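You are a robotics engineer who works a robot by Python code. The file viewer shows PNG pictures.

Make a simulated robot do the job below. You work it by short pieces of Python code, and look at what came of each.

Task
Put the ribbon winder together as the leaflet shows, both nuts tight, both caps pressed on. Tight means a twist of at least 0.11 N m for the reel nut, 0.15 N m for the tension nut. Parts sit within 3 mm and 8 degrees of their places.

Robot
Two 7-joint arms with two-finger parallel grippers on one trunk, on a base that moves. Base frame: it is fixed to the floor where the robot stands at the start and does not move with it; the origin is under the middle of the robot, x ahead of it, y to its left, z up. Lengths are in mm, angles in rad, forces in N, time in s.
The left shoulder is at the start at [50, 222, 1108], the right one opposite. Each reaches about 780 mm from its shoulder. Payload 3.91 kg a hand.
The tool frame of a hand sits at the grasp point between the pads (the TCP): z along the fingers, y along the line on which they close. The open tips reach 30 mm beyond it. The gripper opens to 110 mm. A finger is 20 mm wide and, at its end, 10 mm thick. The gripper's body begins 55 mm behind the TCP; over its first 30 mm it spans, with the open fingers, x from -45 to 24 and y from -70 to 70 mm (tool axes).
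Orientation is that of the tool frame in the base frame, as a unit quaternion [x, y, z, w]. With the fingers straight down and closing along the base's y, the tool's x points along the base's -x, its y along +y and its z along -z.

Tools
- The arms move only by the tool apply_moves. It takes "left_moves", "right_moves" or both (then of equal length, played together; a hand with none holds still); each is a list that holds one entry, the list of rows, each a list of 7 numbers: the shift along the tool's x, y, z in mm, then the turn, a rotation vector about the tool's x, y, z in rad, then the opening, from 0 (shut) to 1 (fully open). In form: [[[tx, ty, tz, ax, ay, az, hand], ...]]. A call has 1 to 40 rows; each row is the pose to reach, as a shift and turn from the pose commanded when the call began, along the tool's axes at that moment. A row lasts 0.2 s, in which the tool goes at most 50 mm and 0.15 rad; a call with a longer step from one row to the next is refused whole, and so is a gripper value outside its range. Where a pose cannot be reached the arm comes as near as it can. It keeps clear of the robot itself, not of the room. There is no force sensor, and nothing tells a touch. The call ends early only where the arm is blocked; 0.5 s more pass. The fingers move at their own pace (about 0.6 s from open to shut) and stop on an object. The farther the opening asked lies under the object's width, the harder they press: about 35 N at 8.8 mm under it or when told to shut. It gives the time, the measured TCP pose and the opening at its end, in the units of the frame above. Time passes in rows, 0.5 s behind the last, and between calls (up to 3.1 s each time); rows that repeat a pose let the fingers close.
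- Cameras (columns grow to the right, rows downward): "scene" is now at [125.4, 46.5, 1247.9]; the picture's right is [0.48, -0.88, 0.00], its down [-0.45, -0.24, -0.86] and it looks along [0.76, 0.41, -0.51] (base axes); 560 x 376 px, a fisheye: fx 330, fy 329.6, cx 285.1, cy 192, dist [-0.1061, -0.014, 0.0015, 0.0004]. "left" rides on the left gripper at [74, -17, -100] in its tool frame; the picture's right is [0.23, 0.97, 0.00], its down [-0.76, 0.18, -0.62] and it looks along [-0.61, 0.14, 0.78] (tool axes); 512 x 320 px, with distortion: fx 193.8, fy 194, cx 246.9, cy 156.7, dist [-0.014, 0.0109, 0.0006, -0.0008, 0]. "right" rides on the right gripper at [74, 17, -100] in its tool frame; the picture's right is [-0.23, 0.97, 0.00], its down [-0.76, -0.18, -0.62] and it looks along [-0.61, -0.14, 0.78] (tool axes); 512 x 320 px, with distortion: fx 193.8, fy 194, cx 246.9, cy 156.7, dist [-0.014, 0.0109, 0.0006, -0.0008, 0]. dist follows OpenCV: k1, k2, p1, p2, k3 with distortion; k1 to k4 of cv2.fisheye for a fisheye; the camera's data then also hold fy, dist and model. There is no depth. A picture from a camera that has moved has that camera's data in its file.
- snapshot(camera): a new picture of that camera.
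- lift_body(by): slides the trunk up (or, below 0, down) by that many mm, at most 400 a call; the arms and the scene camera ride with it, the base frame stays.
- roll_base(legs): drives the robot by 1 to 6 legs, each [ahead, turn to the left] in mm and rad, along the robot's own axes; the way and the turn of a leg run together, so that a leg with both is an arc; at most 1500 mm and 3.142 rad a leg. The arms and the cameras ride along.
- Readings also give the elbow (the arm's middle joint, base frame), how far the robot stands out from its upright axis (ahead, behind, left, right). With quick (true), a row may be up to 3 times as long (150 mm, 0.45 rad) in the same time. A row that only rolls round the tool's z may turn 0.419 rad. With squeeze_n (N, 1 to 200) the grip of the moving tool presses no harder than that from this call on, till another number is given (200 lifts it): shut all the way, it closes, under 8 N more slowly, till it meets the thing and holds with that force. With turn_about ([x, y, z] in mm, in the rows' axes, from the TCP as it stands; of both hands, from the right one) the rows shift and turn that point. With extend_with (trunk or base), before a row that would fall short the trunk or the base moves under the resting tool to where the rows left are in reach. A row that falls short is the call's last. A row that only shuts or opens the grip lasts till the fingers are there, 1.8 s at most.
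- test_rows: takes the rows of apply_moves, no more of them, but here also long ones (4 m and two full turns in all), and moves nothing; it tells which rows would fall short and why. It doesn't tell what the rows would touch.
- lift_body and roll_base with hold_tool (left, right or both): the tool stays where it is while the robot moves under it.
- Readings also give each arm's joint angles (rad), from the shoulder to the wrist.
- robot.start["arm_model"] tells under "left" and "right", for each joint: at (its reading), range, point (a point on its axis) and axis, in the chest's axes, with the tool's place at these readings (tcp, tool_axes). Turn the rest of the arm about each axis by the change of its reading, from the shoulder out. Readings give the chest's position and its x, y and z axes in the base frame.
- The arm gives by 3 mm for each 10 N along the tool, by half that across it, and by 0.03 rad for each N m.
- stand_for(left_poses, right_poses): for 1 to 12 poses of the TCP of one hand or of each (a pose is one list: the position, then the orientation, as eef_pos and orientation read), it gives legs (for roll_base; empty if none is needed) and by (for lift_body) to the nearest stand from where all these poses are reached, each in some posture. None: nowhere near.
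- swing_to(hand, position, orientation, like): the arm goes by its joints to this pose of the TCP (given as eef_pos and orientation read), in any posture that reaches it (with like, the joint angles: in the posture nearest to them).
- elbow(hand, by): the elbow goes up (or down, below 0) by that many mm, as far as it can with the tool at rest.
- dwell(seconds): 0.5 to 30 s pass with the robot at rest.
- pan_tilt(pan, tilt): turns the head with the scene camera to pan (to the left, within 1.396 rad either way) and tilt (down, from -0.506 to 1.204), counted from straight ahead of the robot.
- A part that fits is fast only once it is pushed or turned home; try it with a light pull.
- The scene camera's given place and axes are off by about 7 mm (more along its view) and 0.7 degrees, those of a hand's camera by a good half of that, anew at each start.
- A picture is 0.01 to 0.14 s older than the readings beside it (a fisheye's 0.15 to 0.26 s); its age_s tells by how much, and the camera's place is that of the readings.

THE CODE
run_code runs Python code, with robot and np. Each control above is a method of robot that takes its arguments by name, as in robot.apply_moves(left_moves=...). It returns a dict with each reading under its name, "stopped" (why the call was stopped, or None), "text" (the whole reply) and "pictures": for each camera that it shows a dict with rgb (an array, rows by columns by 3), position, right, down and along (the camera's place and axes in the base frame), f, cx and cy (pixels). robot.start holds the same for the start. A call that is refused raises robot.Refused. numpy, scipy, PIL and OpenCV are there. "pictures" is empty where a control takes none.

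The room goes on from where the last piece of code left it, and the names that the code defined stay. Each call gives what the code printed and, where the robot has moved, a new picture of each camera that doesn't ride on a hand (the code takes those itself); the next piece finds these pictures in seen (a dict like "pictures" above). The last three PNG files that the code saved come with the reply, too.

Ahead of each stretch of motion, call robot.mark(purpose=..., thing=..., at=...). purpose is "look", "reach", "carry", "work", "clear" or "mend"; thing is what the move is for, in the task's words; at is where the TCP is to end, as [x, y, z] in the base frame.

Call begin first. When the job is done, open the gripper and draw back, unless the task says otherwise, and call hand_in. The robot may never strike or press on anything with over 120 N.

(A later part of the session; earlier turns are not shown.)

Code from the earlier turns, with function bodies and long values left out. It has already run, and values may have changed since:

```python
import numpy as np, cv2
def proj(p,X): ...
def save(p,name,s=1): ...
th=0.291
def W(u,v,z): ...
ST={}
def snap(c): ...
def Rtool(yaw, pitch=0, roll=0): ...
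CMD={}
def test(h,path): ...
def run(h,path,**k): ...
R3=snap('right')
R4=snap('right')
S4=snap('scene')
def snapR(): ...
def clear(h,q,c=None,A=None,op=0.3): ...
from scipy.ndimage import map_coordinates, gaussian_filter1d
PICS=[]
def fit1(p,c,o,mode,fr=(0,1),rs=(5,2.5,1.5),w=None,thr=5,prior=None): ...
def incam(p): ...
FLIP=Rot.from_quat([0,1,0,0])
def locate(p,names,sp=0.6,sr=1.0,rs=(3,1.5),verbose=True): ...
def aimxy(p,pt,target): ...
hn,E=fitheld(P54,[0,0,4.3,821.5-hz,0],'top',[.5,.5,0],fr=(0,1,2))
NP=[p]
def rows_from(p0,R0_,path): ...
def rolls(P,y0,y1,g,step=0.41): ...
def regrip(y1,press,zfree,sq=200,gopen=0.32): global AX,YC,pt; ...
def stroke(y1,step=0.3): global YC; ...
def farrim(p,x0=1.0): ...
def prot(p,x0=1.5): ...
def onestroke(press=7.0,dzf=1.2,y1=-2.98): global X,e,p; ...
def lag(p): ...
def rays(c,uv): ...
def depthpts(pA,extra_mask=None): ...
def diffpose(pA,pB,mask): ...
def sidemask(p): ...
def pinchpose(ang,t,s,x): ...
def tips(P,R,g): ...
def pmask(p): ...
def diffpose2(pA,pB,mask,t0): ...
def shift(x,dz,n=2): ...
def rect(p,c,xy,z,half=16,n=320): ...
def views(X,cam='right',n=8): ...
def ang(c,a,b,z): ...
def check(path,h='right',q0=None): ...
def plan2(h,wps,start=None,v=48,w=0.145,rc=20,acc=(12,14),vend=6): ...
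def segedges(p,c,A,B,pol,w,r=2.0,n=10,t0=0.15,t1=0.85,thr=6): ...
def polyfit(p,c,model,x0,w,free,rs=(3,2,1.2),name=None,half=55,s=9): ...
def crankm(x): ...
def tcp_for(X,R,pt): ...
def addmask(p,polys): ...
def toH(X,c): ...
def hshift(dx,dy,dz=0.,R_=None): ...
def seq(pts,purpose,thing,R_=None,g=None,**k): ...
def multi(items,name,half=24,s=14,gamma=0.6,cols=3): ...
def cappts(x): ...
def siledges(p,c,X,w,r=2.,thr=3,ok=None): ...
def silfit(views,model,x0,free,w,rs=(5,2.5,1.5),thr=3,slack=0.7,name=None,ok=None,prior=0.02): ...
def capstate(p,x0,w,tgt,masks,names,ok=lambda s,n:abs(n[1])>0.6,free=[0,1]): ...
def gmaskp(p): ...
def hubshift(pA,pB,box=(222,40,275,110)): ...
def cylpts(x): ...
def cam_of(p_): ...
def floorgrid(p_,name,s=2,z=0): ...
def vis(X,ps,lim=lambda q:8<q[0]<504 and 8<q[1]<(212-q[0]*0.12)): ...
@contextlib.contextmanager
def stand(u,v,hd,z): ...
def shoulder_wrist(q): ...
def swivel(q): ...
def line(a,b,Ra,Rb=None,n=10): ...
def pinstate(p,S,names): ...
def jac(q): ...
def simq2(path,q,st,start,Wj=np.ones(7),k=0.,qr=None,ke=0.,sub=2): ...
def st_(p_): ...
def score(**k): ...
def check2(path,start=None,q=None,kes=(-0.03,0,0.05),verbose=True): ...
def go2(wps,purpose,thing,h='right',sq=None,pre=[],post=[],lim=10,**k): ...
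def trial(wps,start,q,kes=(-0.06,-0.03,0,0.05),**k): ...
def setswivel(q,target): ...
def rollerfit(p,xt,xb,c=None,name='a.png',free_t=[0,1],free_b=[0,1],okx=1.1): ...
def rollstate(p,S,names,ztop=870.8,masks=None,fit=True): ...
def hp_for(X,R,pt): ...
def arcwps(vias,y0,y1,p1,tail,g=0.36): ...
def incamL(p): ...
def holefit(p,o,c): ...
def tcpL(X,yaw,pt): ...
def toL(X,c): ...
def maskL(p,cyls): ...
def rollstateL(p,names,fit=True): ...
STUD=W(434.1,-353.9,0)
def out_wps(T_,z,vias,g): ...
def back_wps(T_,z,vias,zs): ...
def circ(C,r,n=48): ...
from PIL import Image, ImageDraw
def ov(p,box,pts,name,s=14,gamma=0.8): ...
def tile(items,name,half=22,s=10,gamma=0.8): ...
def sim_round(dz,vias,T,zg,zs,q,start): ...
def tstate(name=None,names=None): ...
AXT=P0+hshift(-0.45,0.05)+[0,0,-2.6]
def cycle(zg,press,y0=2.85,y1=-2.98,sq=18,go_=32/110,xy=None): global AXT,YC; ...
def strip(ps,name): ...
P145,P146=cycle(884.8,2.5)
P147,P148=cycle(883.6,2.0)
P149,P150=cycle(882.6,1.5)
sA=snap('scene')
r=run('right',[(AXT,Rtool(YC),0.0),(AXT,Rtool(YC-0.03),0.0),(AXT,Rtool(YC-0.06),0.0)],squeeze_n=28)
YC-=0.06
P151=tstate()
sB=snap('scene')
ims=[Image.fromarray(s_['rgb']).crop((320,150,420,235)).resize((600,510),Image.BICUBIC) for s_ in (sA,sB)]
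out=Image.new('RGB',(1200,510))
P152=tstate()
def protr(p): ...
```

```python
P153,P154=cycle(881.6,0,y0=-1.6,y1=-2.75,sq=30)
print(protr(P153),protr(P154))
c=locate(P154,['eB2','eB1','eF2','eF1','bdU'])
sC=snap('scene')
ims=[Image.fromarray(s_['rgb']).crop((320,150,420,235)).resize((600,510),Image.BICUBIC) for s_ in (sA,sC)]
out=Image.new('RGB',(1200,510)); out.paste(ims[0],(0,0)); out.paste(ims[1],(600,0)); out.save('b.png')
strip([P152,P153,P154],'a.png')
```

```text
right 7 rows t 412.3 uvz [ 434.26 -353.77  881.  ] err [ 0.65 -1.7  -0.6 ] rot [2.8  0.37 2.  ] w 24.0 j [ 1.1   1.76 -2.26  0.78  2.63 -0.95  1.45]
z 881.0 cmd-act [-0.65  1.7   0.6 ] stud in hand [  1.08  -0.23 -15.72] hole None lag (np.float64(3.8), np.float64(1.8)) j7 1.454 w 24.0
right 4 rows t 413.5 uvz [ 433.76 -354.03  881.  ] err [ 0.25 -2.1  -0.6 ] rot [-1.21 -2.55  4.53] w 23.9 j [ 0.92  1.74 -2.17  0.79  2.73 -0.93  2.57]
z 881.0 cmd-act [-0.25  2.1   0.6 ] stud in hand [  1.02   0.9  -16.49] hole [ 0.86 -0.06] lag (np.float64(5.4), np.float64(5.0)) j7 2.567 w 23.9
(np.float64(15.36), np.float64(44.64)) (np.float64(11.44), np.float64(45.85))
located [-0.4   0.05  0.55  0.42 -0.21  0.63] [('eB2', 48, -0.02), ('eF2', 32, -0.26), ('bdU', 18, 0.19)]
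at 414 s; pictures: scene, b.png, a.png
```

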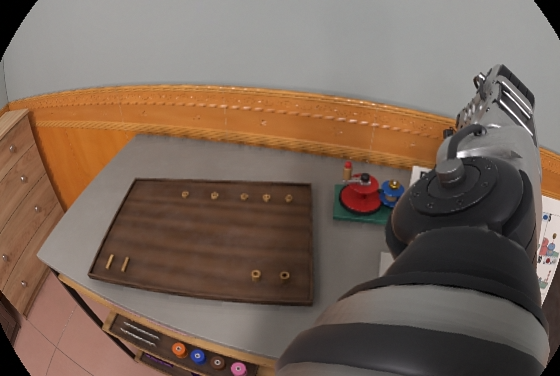

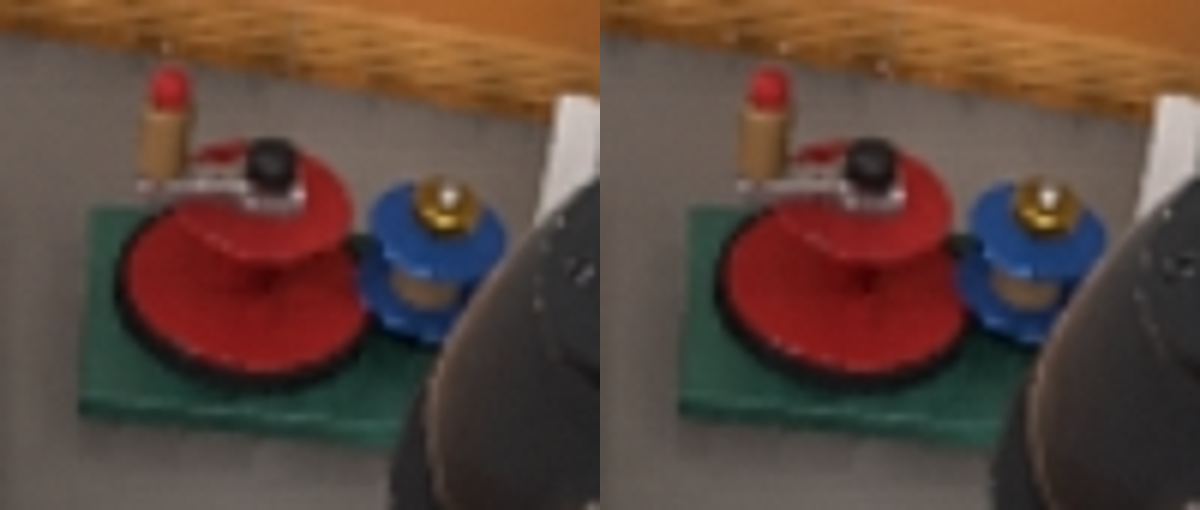

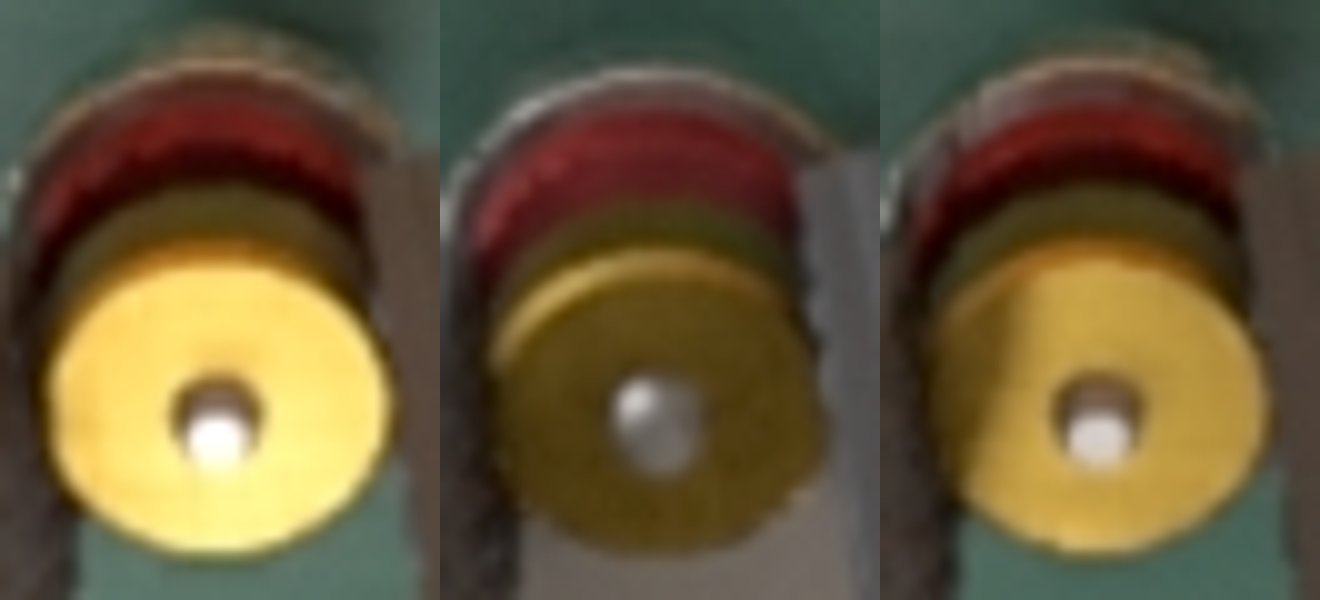

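```python
print(len(NP))
for p_ in NP:
    st=p_['st']; yaw=(p_['cmd'][1]*FLIP.inv()).as_euler('zyx')[0]-th
    try: h2,E,m=fit1(p_,incam(p_),hn,'top',fr=(0,1),w=[.5,.5,0],thr=3); h2=h2[:2]
    except Exception: h2=None
    print(st['t'],'yaw %.2f'%yaw,'e',p_['cmd'][0]-st['right_eef_pos'],'lag',[float(x) for x in lag(p_)],'w',st['right_width'],'hole',h2,'j7',st['right_joint angles'][6])
print()
for p_ in PICS[-24:]:
    st=p_['st']; yaw=(p_['cmd'][1]*FLIP.inv()).as_euler('zyx')[0]-th
    print(st['t'],'yaw %.2f'%yaw,'e',p_['cmd'][0]-st['right_eef_pos'],'lag',[float(x) for x in lag(p_)],'w',st['right_width'],st['right_joint angles'])
al=np.array([lag(p_) for p_ in PICS if 'cmd' in p_]); print(np.percentile(al,[2,10,25,50,75,90,98],axis=0))
```

```text
18
149.4 yaw 2.40 e [ 0.54  1.82 -7.01] lag [-1.2, -1.9] w 26.2 hole None j7 -2.564
151.8 yaw 0.95 e [-0.43  1.78 -6.61] lag [-0.5, 0.7] w 26.2 hole None j7 -1.11
155.1 yaw -1.08 e [-1.43  3.11 -5.71] lag [-2.1, -3.3] w 26.2 hole None j7 0.935
158.2 yaw -2.96 e [-0.43  2.8  -5.71] lag [0.1, -2.3] w 26.2 hole None j7 2.803
163.0 yaw 2.55 e [-0.58  1.14 -6.48] lag [-1.0, 1.4] w 26.9 hole None j7 -2.717
167.3 yaw -2.98 e [-0.68  2.74 -4.58] lag [-2.4, -1.5] w 26.9 hole None j7 2.813
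171.9 yaw 2.55 e [-0.48  2.24 -5.65] lag [0.9, 1.1] w 26.0 hole None j7 -2.724
176.3 yaw -2.98 e [-0.68  2.54 -4.25] lag [-2.3, -1.3] w 26.0 hole None j7 2.813
180.9 yaw 2.55 e [-0.68  1.94 -7.02] lag [-1.7, -1.0] w 27.0 hole None j7 -2.716
185.1 yaw -2.98 e [-2.08  1.64 -4.42] lag [2.5, 3.3] w 27.0 hole None j7 2.8
190.1 yaw 2.55 e [-0.18  1.14 -5.76] lag [-3.3, -5.8] w 26.4 hole None j7 -2.717
191.1 yaw 1.65 e [-0.58  0.94 -5.56] lag [3.1, 3.2] w 26.4 hole None j7 -1.826
192.1 yaw 0.75 e [-1.08  1.14 -5.56] lag [1.3, 2.9] w 26.4 hole None j7 -0.925
193.5 yaw -0.49 e [-1.08  1.54 -5.26] lag [-0.6, 0.4] w 26.4 hole None j7 0.319
195.0 yaw -1.74 e [-0.78  1.44 -5.26] lag [3.3, 2.1] w 26.4 hole None j7 1.564
196.3 yaw -2.98 e [-0.18  1.24 -4.26] lag [4.5, 4.7] w 26.4 hole None j7 2.805
200.4 yaw 0.90 e [ -2.08   1.64 -11.44] lag [-6.3, -4.0] w 27.0 hole None j7 -1.084
202.0 yaw -0.20 e [ -1.68   1.44 -11.24] lag [-3.0, -2.5] w 27.0 hole None j7 0.03

351.6 yaw -0.35 e [0.42 1.93 0.  ] lag [2.0, 0.6] w 39.6 [1.021, 1.278, -1.555, 1.726, 1.316, -1.094, 2.101]
352.3 yaw -0.35 e [0.19 0.22 0.6 ] lag [1.6, 1.6] w 26.8 [1.018, 1.278, -1.555, 1.726, 1.314, -1.091, 2.101]
356.3 yaw -0.35 e [-0.73  2.2   1.5 ] lag [1.8, 1.0] w 26.8 [1.496, 1.888, -2.213, 0.81, 2.128, -1.094, 0.367]
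357.4 yaw -0.35 e [0.56 0.86 1.  ] lag [1.4, 0.5] w 26.8 [1.538, 1.873, -2.285, 0.789, 2.155, -1.079, 0.353]
358.6 yaw -0.35 e [-0.24  0.45 -0.8 ] lag [1.4, 1.0] w 26.8 [1.648, 1.841, -2.45, 0.74, 2.215, -1.045, 0.321]
360.2 yaw -0.35 e [0.96 1.05 0.8 ] lag [0.4, 1.5] w 35.7 [1.501, 1.888, -2.225, 0.813, 2.129, -1.087, 0.368]
364.0 yaw 1.20 e [0.18 2.05 0.9 ] lag [-2.9, -4.6] w 35.7 [1.155, 1.098, -1.607, 1.417, 1.435, -1.14, 0.4]
364.9 yaw 1.20 e [-0.11  2.46  0.5 ] lag [-3.2, -3.0] w 23.4 [1.157, 1.093, -1.606, 1.414, 1.435, -1.143, 0.4]
369.1 yaw 2.85 e [0.2  1.55 0.4 ] lag [-1.6, -1.8] w 23.4 [1.496, 1.913, -2.157, 0.838, 2.063, -1.117, -2.803]
370.2 yaw 2.85 e [0.6  1.75 1.6 ] lag [-1.5, 0.0] w 23.4 [1.531, 1.902, -2.217, 0.827, 2.082, -1.096, -2.812]
371.2 yaw 2.85 e [0.8  2.25 1.3 ] lag [-1.4, -1.8] w 23.4 [1.578, 1.887, -2.29, 0.803, 2.108, -1.079, -2.826]
375.2 yaw -2.98 e [ 0.85  1.3  -0.9 ] lag [-3.9, -3.9] w 23.7 [0.874, 1.742, -2.138, 0.789, 2.745, -0.935, 2.803]
379.8 yaw 2.85 e [0.65 1.2  0.4 ] lag [0.1, -0.6] w 24.0 [1.656, 1.904, -2.3, 0.796, 2.042, -1.1, -2.819]
383.6 yaw -2.98 e [ 0.55  2.6  -0.3 ] lag [-1.2, -1.7] w 23.7 [0.902, 1.733, -2.176, 0.778, 2.761, -0.932, 2.791]
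388.2 yaw 2.85 e [0.05 2.2  1.  ] lag [-0.8, 0.3] w 23.6 [1.628, 1.887, -2.307, 0.782, 2.08, -1.101, -2.831]
392.0 yaw -2.98 e [ 0.65  1.4  -0.2 ] lag [-2.3, -3.8] w 23.5 [0.918, 1.735, -2.182, 0.778, 2.749, -0.932, 2.798]
396.8 yaw 2.85 e [0.15 1.7  0.9 ] lag [-2.1, -1.3] w 23.9 [1.66, 1.897, -2.321, 0.789, 2.059, -1.091, -2.824]
400.7 yaw -2.98 e [0.15 2.4  0.  ] lag [-2.2, -3.4] w 23.9 [1.016, 1.726, -2.271, 0.764, 2.735, -0.934, 2.801]
405.2 yaw 2.85 e [1.45 0.8  1.2 ] lag [-3.0, -3.3] w 24.0 [1.726, 1.895, -2.356, 0.766, 2.026, -1.11, -2.822]
409.1 yaw -2.98 e [-0.35  2.    0.5 ] lag [4.2, 4.0] w 24.3 [0.92, 1.73, -2.189, 0.77, 2.756, -0.941, 2.787]
410.1 yaw -3.04 e [-0.25  2.    0.5 ] lag [4.3, 3.9] w 24.1 [0.911, 1.73, -2.183, 0.771, 2.761, -0.939, 2.845]
410.1 yaw -3.04 e [-0.25  2.    0.5 ] lag [4.2, 3.9] w 24.1 [0.911, 1.73, -2.183, 0.771, 2.761, -0.939, 2.845]
412.3 yaw -1.60 e [-0.65  1.7   0.6 ] lag [3.8, 1.8] w 24.0 [1.101, 1.761, -2.262, 0.778, 2.628, -0.953, 1.454]
413.5 yaw -2.75 e [-0.25  2.1   0.6 ] lag [5.4, 5.0] w 23.9 [0.922, 1.74, -2.175, 0.787, 2.735, -0.93, 2.567]
[[-6.04 -5.73]
 [-2.9  -3.3 ]
 [-1.7  -1.95]
 [ 0.4   0.2 ]
 [ 1.85  1.6 ]
 [ 3.8   3.87]
 [ 4.77  5.  ]]
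at 414 s; pictures: none, as the robot has not moved
```

```python
P155,P156=cycle(881.6,0,y0=0.1,y1=-2.98,sq=30)
print(protr(P156))
c=locate(P156,['eB2','eB1','eF2','eF1','bdU'])
strip([P150,P155,P156],'a.png')
```

```text
right 10 rows t 416.7 uvz [ 433.84 -353.43  881.1 ] err [ 0.15 -1.5  -0.5 ] rot [ 2.35 -1.57  1.44] w 23.7 j [ 1.34  1.81 -2.32  0.78  2.41 -0.99 -0.17]
z 881.1 cmd-act [-0.15  1.5   0.5 ] stud in hand [  1.83  -0.63 -16.64] hole [-3.19  1.33] lag (np.float64(2.3), np.float64(-0.1)) j7 -0.169 w 23.7
right 9 rows t 418.9 uvz [ 433.93 -353.46  881.1 ] err [ 0.25 -1.5  -0.5 ] rot [-3.29  5.4   5.35] w 23.6 j [ 0.9   1.73 -2.17  0.77  2.76 -0.94  2.78]
z 881.1 cmd-act [-0.25  1.5   0.5 ] stud in hand [  0.06  -0.22 -16.52] hole [ 0.31 -0.11] lag (np.float64(4.3), np.float64(4.3)) j7 2.784 w 23.6
(np.float64(11.2), np.float64(44.92))
located [ 0.   -1.37 -0.05 -0.15 -0.37 -0.13] [('eB2', 60, 0.23), ('eF2', 28, -0.03), ('bdU', 33, 0.28)]
at 419 s; pictures: scene, a.png
```

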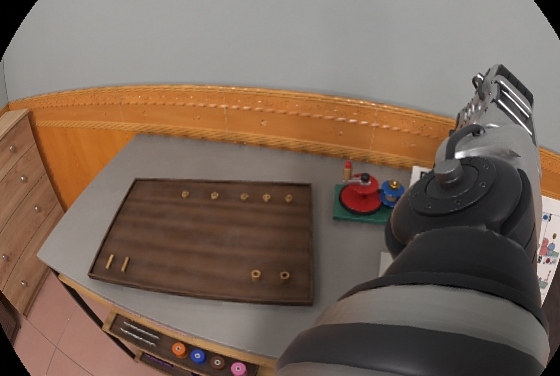

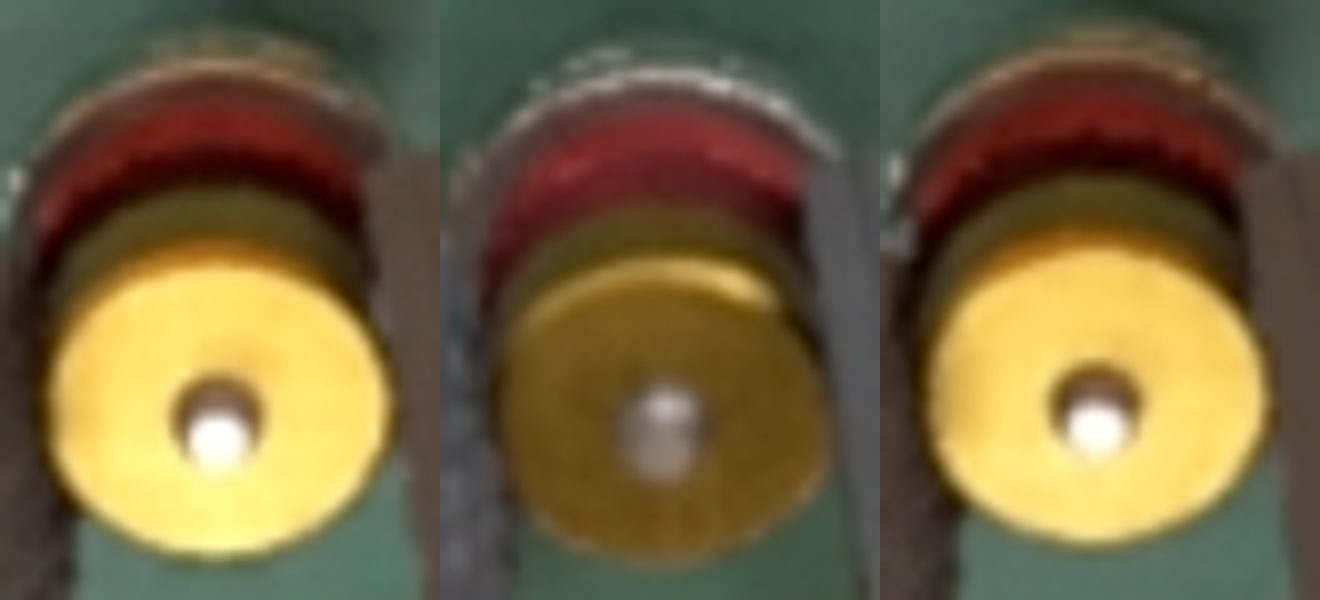

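```python
Q=AXT-[0,0,4.5]
robot.mark(purpose='work',thing='tension nut',at=[float(x) for x in Q])
r=run('right',[(Q,Rtool(YC),0.0)]); P157=tstate()
r=run('right',[(Q,Rtool(YC-0.1),0.0),(Q,Rtool(YC-0.2),0.0)]); YC-=0.2; P158=tstate()
def rimfit(p):
    im=p['rgb'].astype(float); out=[]
    for x_ in (245,246,247,248,249,250,251,252,253):
        col=(im[:,x_,0]-im[:,x_,2]); g_=np.gradient(gaussian_filter1d(col,0.6)); k=139+np.argmin(g_[139:156]); a,b_,c_=g_[k-1:k+2]; out.append(k+0.5*(a-c_)/(a-2*b_+c_))
    return round(float(np.mean(out)),2)
print([rimfit(p_) for p_ in (P156,P157,P158)])
strip([P156,P157,P158],'a.png')
```

```text
right 1 rows t 419.4 uvz [ 433.84 -353.43  881.  ] err [ 0.15 -1.5   3.9 ] rot [ 1.05  4.35 -0.94] w 23.4 j [ 0.91  1.72 -2.2   0.76  2.79 -0.95  2.77]
z 881.0 cmd-act [-0.15  1.5  -3.9 ] stud in hand [  0.05  -0.27 -16.46] hole [ 0.3  -0.11] lag (np.float64(1.1), np.float64(2.0)) j7 2.773 w 23.4
right 2 rows t 420.2 uvz [ 432.83 -352.61  879.1 ] err [-1.05 -1.    2.  ] rot [3.72 2.49 4.05] w 23.7 j [ 0.88  1.72 -2.19  0.76  2.81 -0.94  2.96]
z 879.1 cmd-act [ 1.05  1.   -2.  ] stud in hand [  0.14   0.61 -14.64] hole [ 1.27 -0.3 ] lag (np.float64(7.2), np.float64(5.1)) j7 2.962 w 23.7
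[145.64, 145.83, 147.04]
at 420 s; pictures: scene, a.png
```

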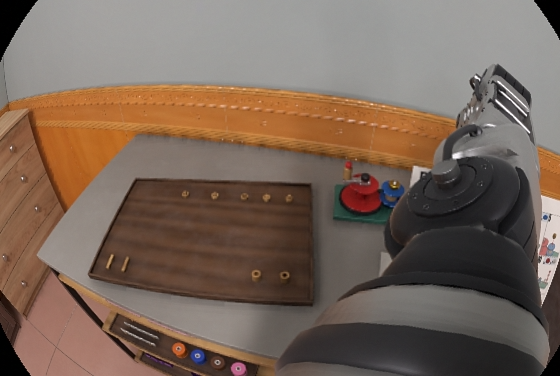

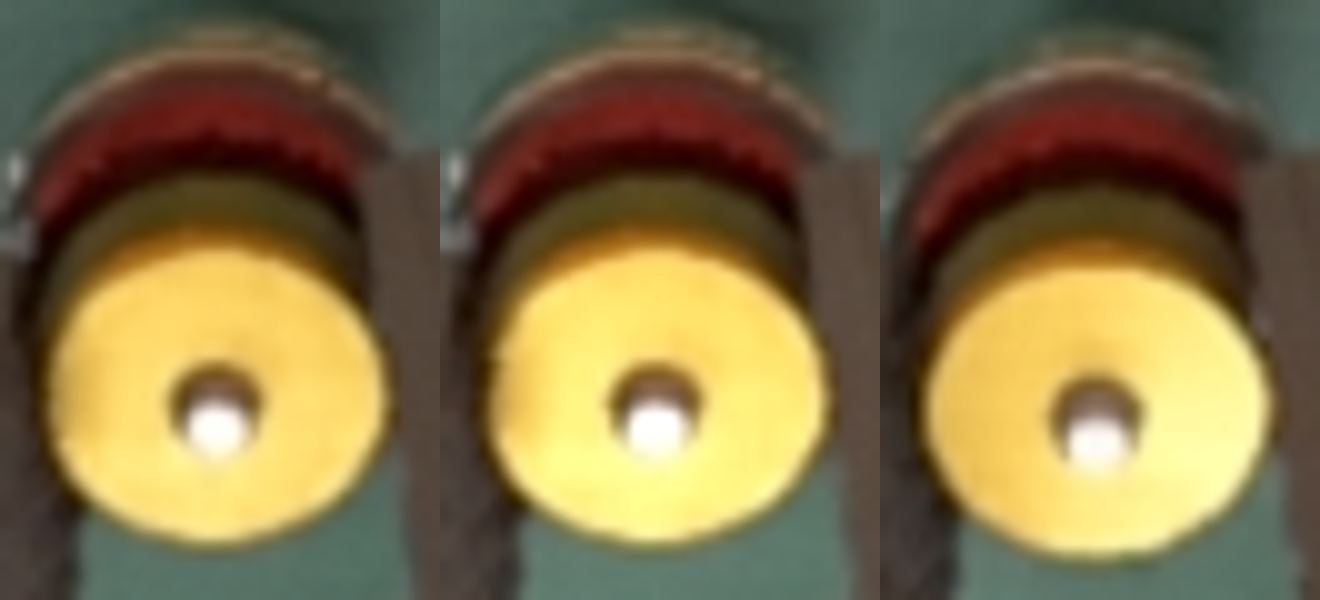

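```python
cp=CMD['right'][0].copy(); P=np.r_[cp[:2],879.8]; R_=Rtool(YC); g=36/110
pre=[(P,R_,0.0),(P,R_,g)]
wps=[(P+[0,0,42],Rtool(YC+0.2),g),(P+[0,0,90],Rtool(YC+0.45),1.0),(W(425,-320,1030),Rtool(YC+0.75),1.0)]
t,ends,path=trial(wps,pre[-1],ST['right_joint angles']); print(t,len(path),np.round(ends[2],2))
r=go2(wps,'clear','tension nut',pre=pre,acc=(14,12),vend=5,rc=25,lim=28)
PF=snapR(); save(PF,'a.png',2); sF=snap('scene'); save(sF,'b.png',2)
```

```text
|   69 sw 0.80 j1 0.74 j2 2.08 e0 |   69 sw 0.79 j1 0.73 j2 2.08 e0 |   69 sw 0.78 j1 0.71 j2 2.08 e0 |   69 sw 0.76 j1 0.70 j2 2.08 e0 8 [ 0.71  2.08 -1.5   1.09  2.29 -1.19  2.56]
right 9 rows t 422.6 uvz [ 425.02 -320.83 1030.1 ] err [ 0.26 -0.79  0.1 ] rot [-0.79 -2.71  0.73] w 109.8 j [ 0.71  2.1  -1.5   1.11  2.29 -1.18  2.56]
   predicted clearance [ 99.  60. 150. 111.] now [199. 156. 153. 110.] (0.77, 138, 518)
at 423 s; pictures: scene, a.png, b.png
```

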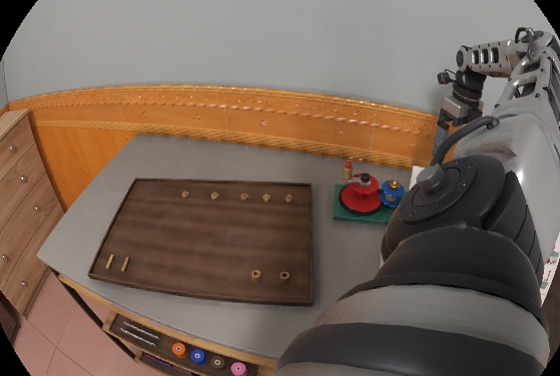

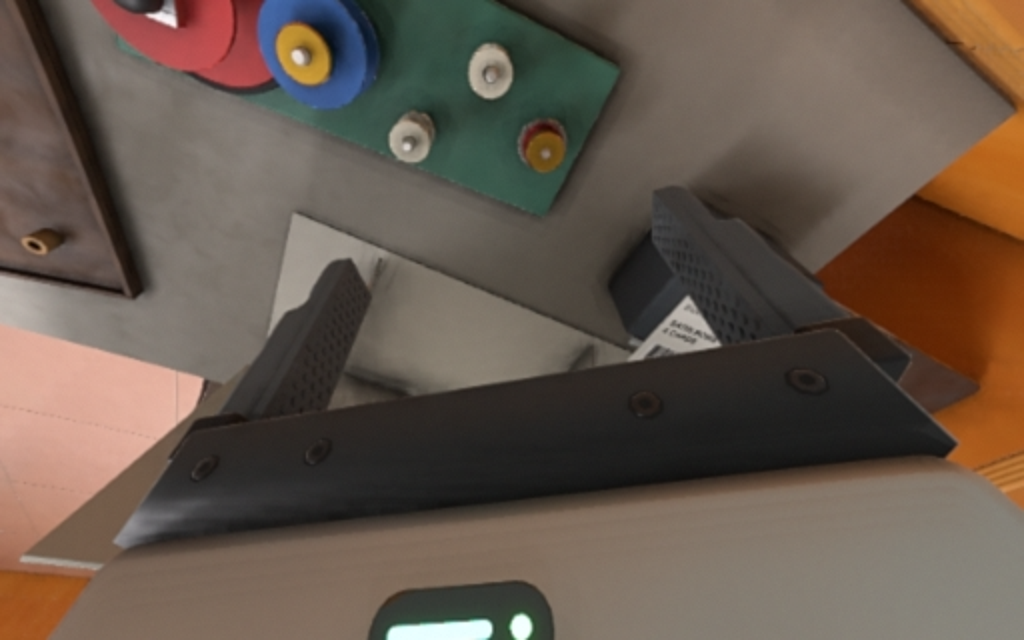

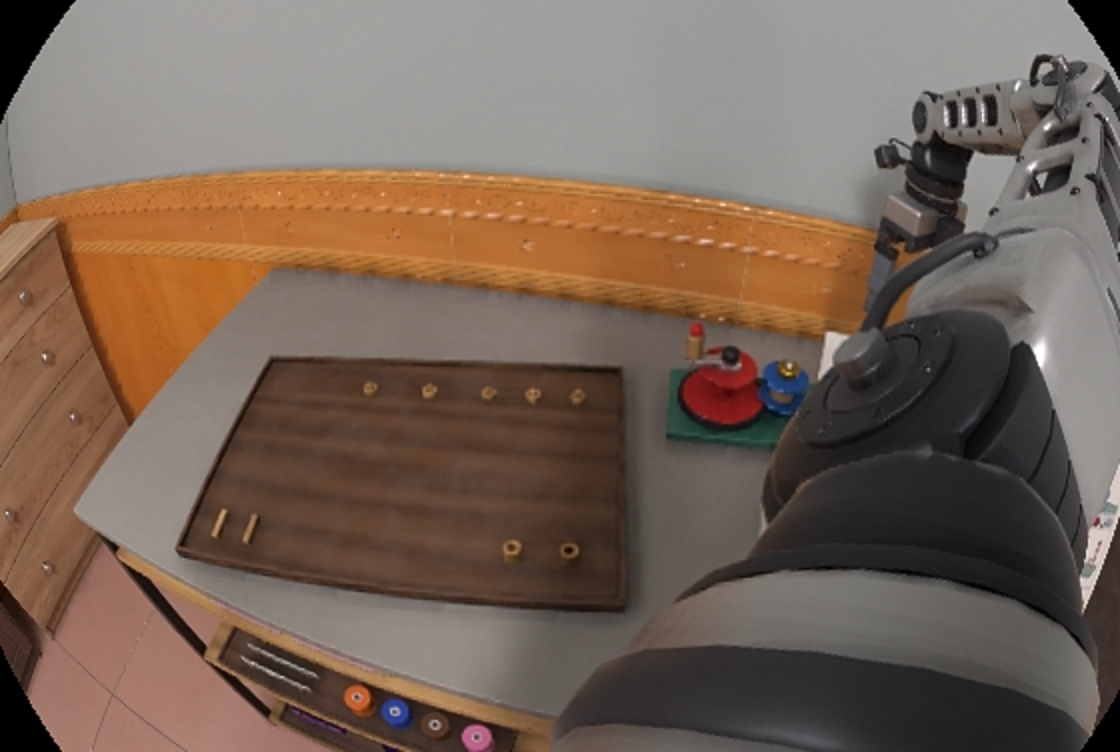

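```python
items=[]
for k in ['S0','S3','S4','S5','S6','S7','R1','R2','R3','R4','R5','R6','R7','R8','R9','L2','L3','L4']:
    v_=globals().get(k)
    if isinstance(v_,dict) and 'rgb' in v_: items.append((k,v_))
out=Image.new('RGB',(4*420,5*282))
for i,(k,v_) in enumerate(items[:20]):
    im=Image.fromarray(v_['rgb']).resize((420,282)); ImageDraw.Draw(im).text((4,4),k,fill=(255,255,0)); out.paste(im,((i%4)*420,(i//4)*282))
out.save('a.png')
c=locate(PF,['eB2','eF2','bdU']); pts=[]
for C,r_ in [(STUD+[0,0,862.3],12.3),(STUD+[0,0,848.3],14),(W(457.6,-301.4,871),4),(W(398.9,-271,871),4)]: pts+=[proj(c,X) for X in circ(C,r_,16)]
ov(PF,(115,0,315,115),pts,'b.png',s=6)
```

```text
located [-0.41 -0.85 -0.12 -0.46  0.27 -0.08] [('eB2', 23, -0.19), ('eF2', 57, -0.04), ('bdU', 38, 0.24)]
at 423 s; pictures: a.png, b.png
```

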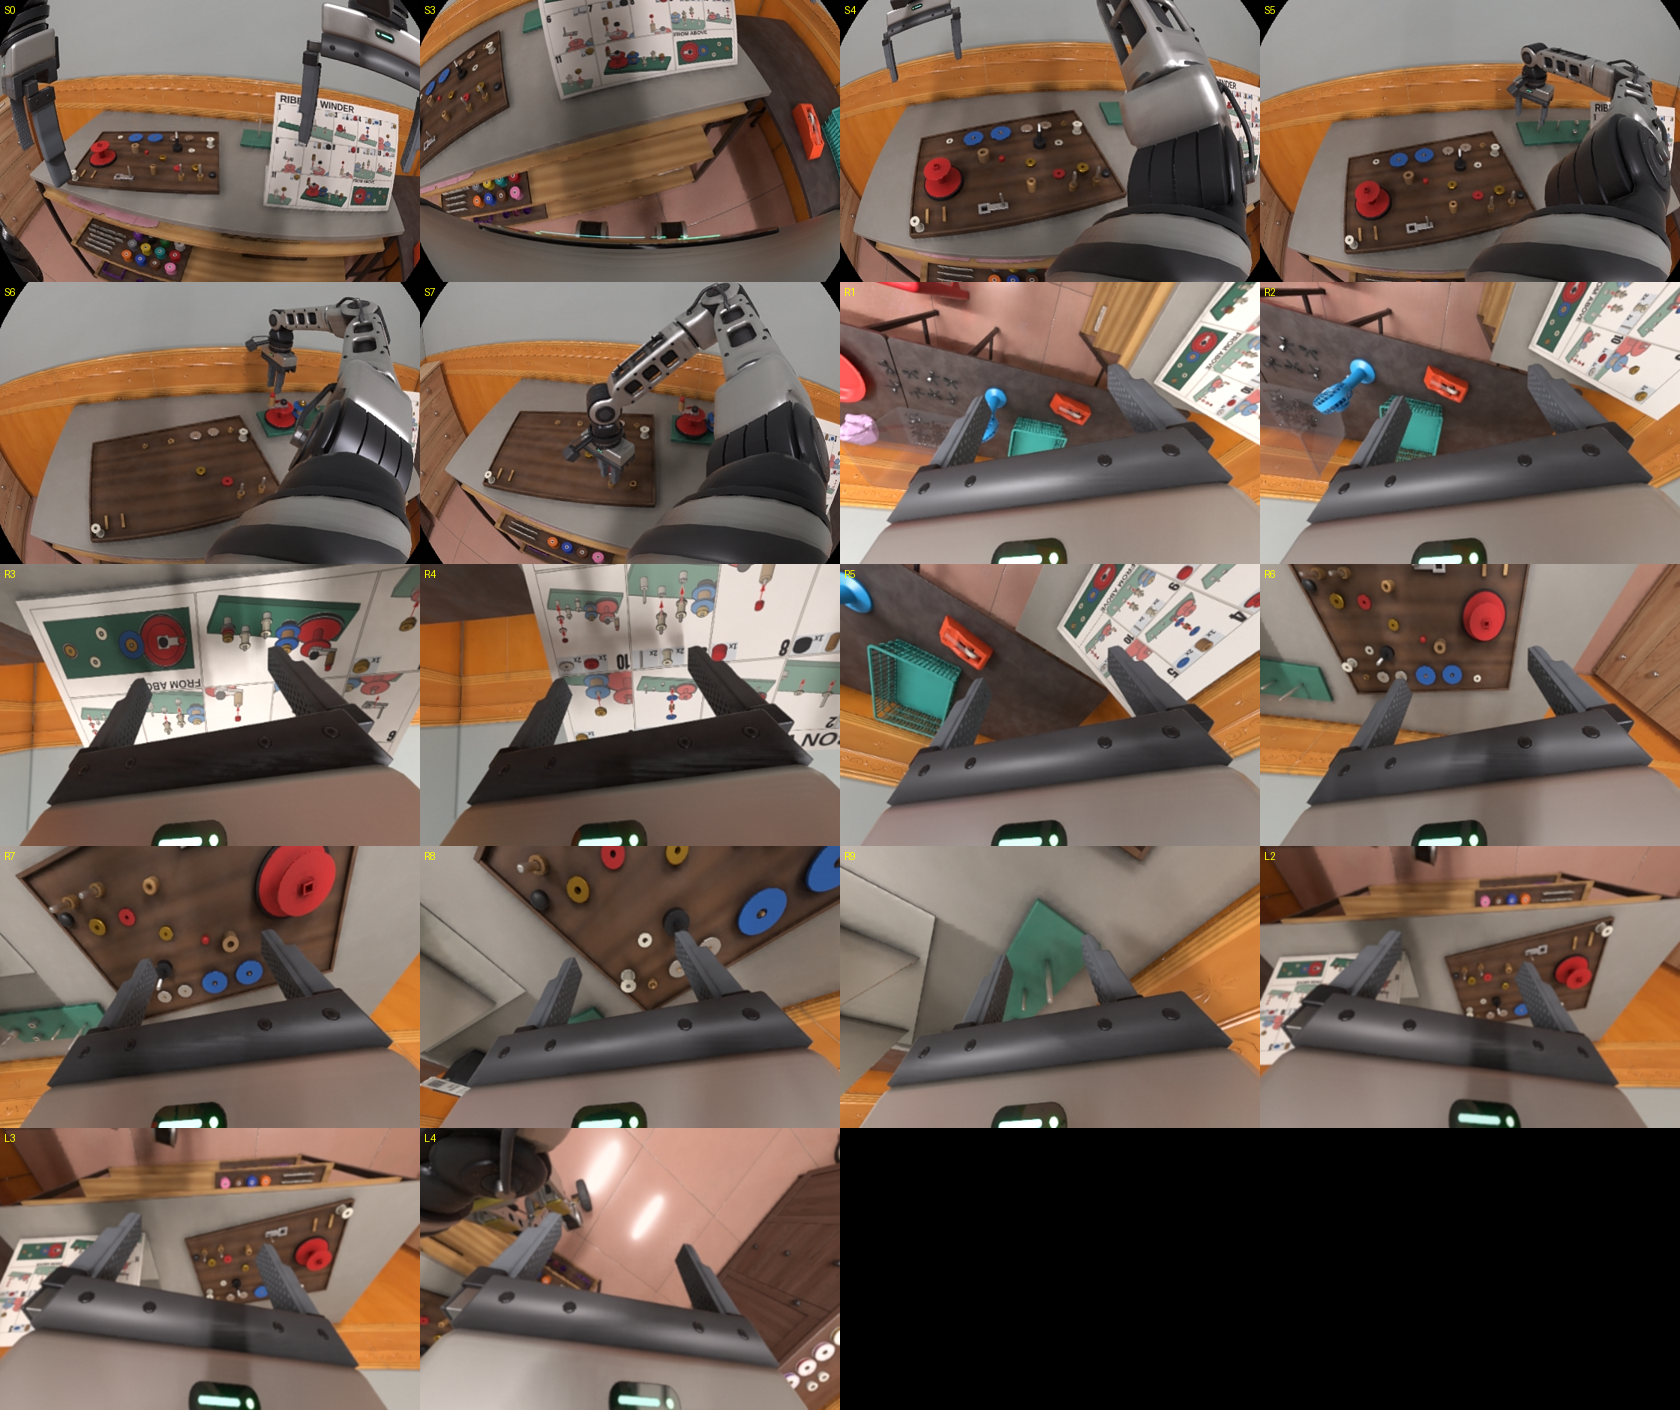

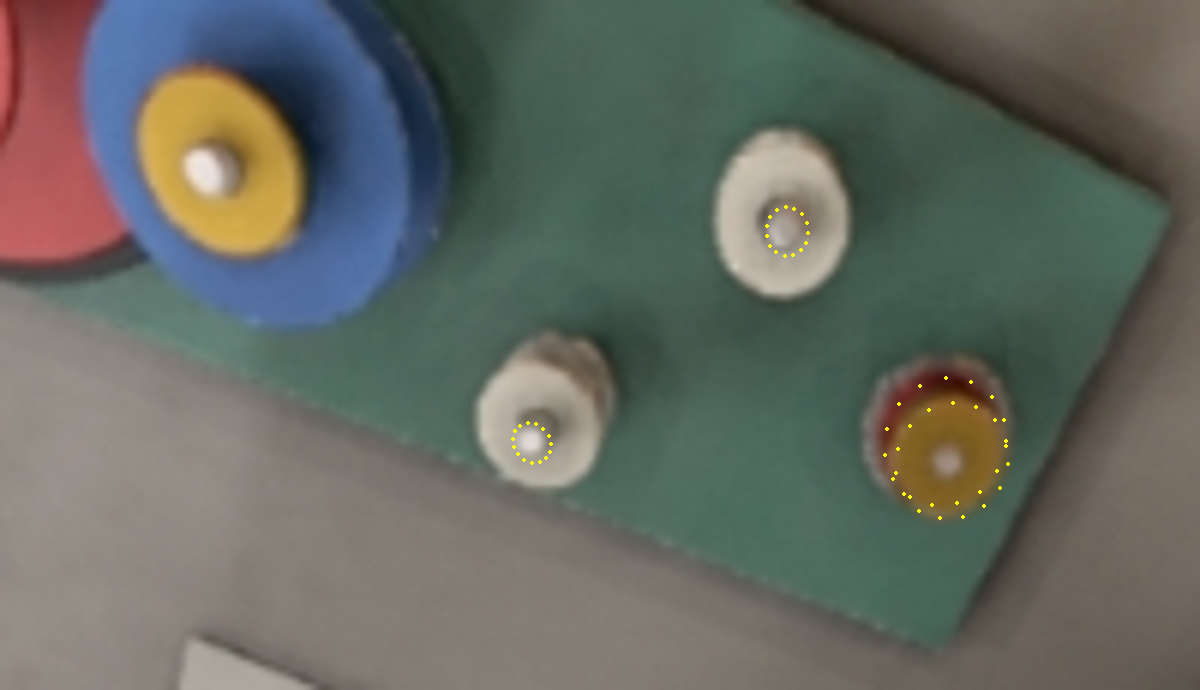

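```python
def big(p,box,s,rot=0): 
    im=Image.fromarray((255*(p['rgb']/255.)**0.8).astype(np.uint8)).crop(box).resize(((box[2]-box[0])*s,(box[3]-box[1])*s),Image.BICUBIC); return im.rotate(rot) if rot else im
out=Image.new('RGB',(1500,520))
out.paste(big(S4,(80,260,190,325),8),(0,0)); out.paste(big(sF,(80,240,155,305),8),(890,0)); out.save('a.png')
out=Image.new('RGB',(1500,1150)); out.paste(big(R3,(10,10,510,200),3,180),(0,580)); out.paste(big(R4,(10,0,510,190),3,180),(0,0)); out.save('b.png')
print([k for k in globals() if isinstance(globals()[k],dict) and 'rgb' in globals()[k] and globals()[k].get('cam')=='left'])
```

```text
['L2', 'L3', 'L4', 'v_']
at 423 s; pictures: a.png, b.png
```

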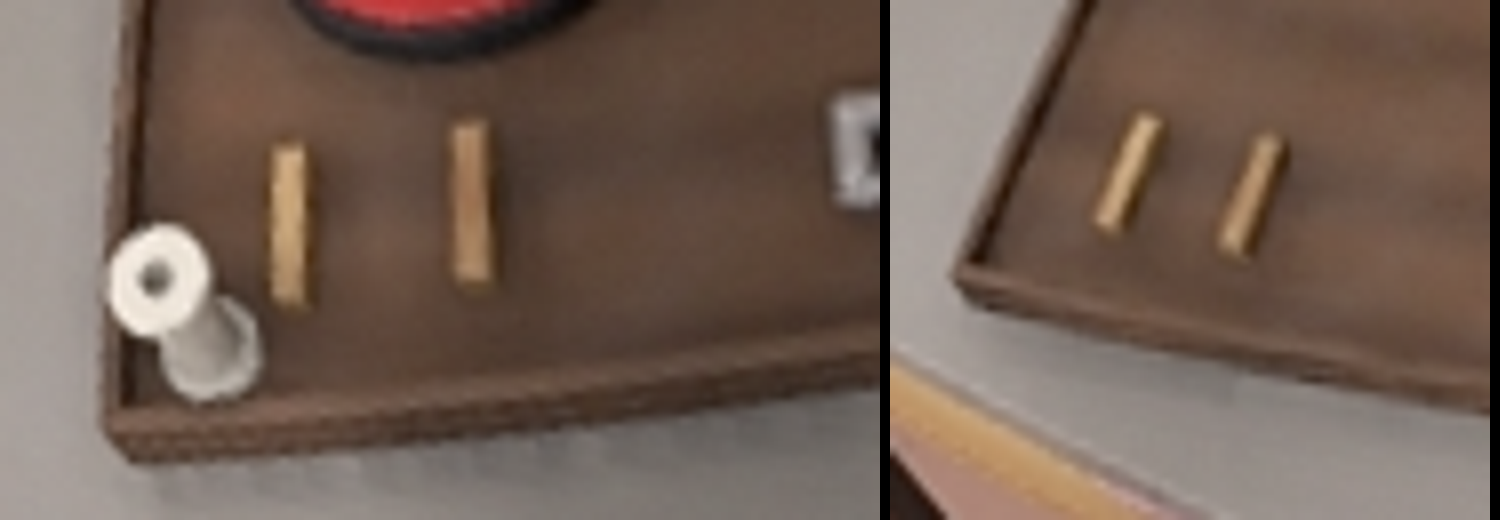

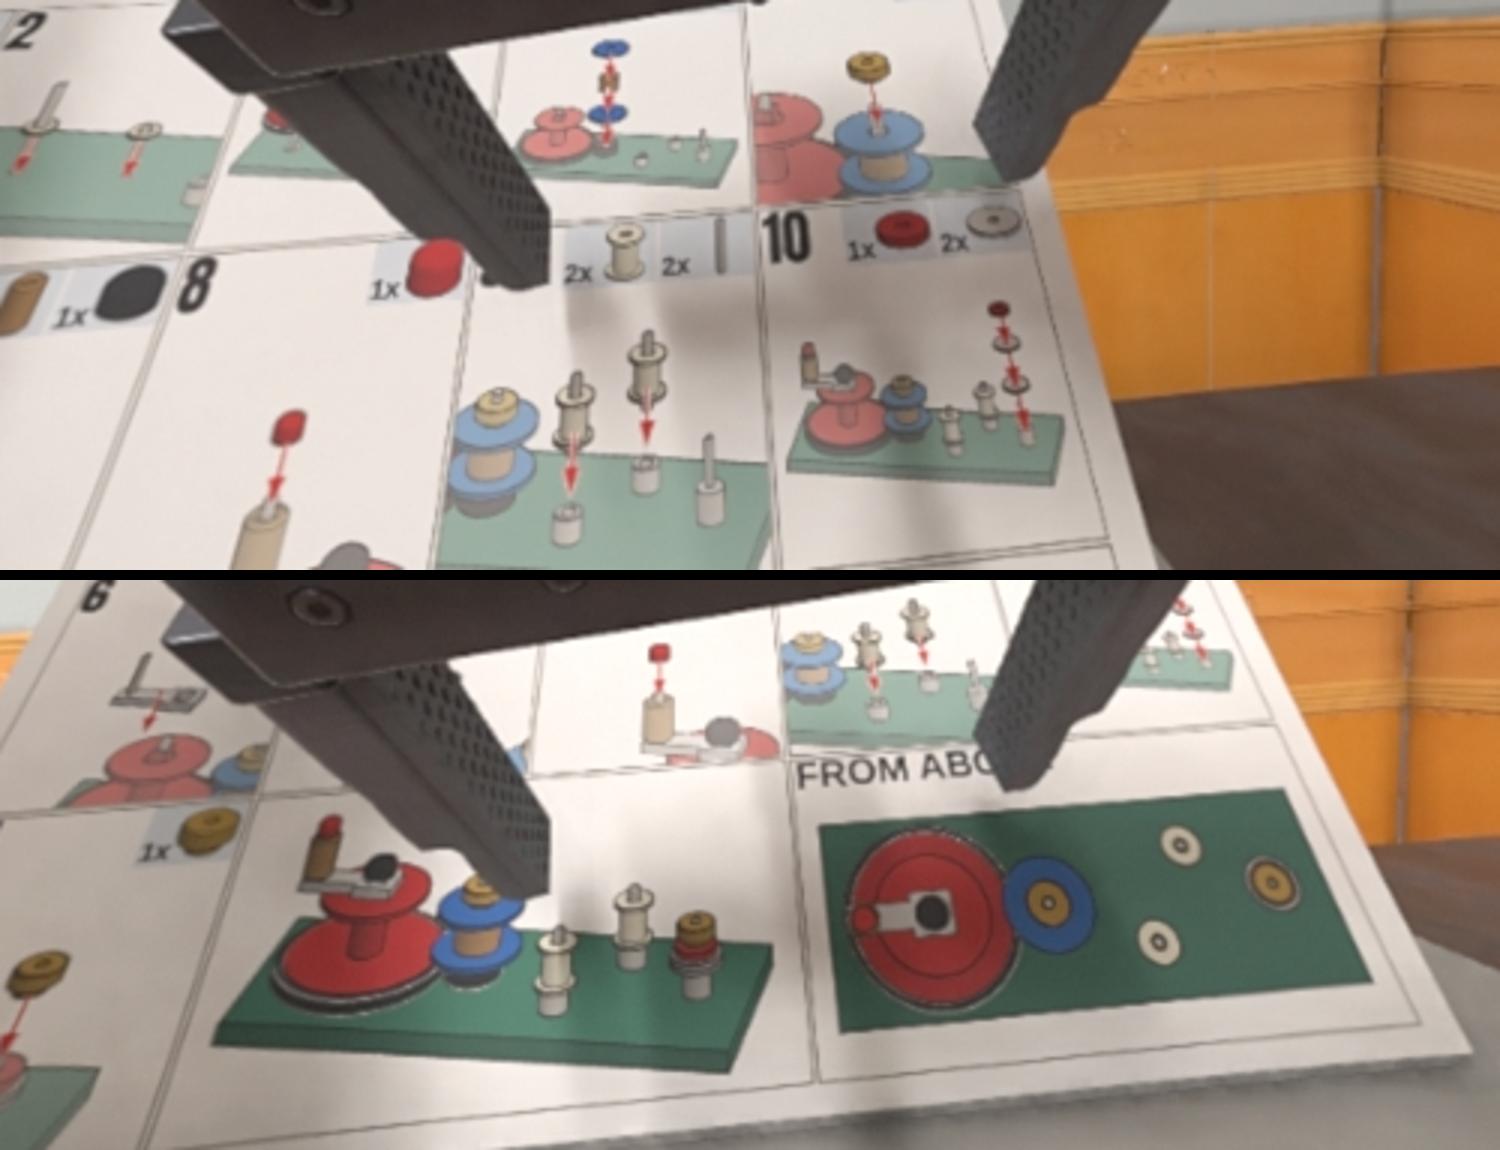

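Request:
hand_in()

```text
Handed in.
```

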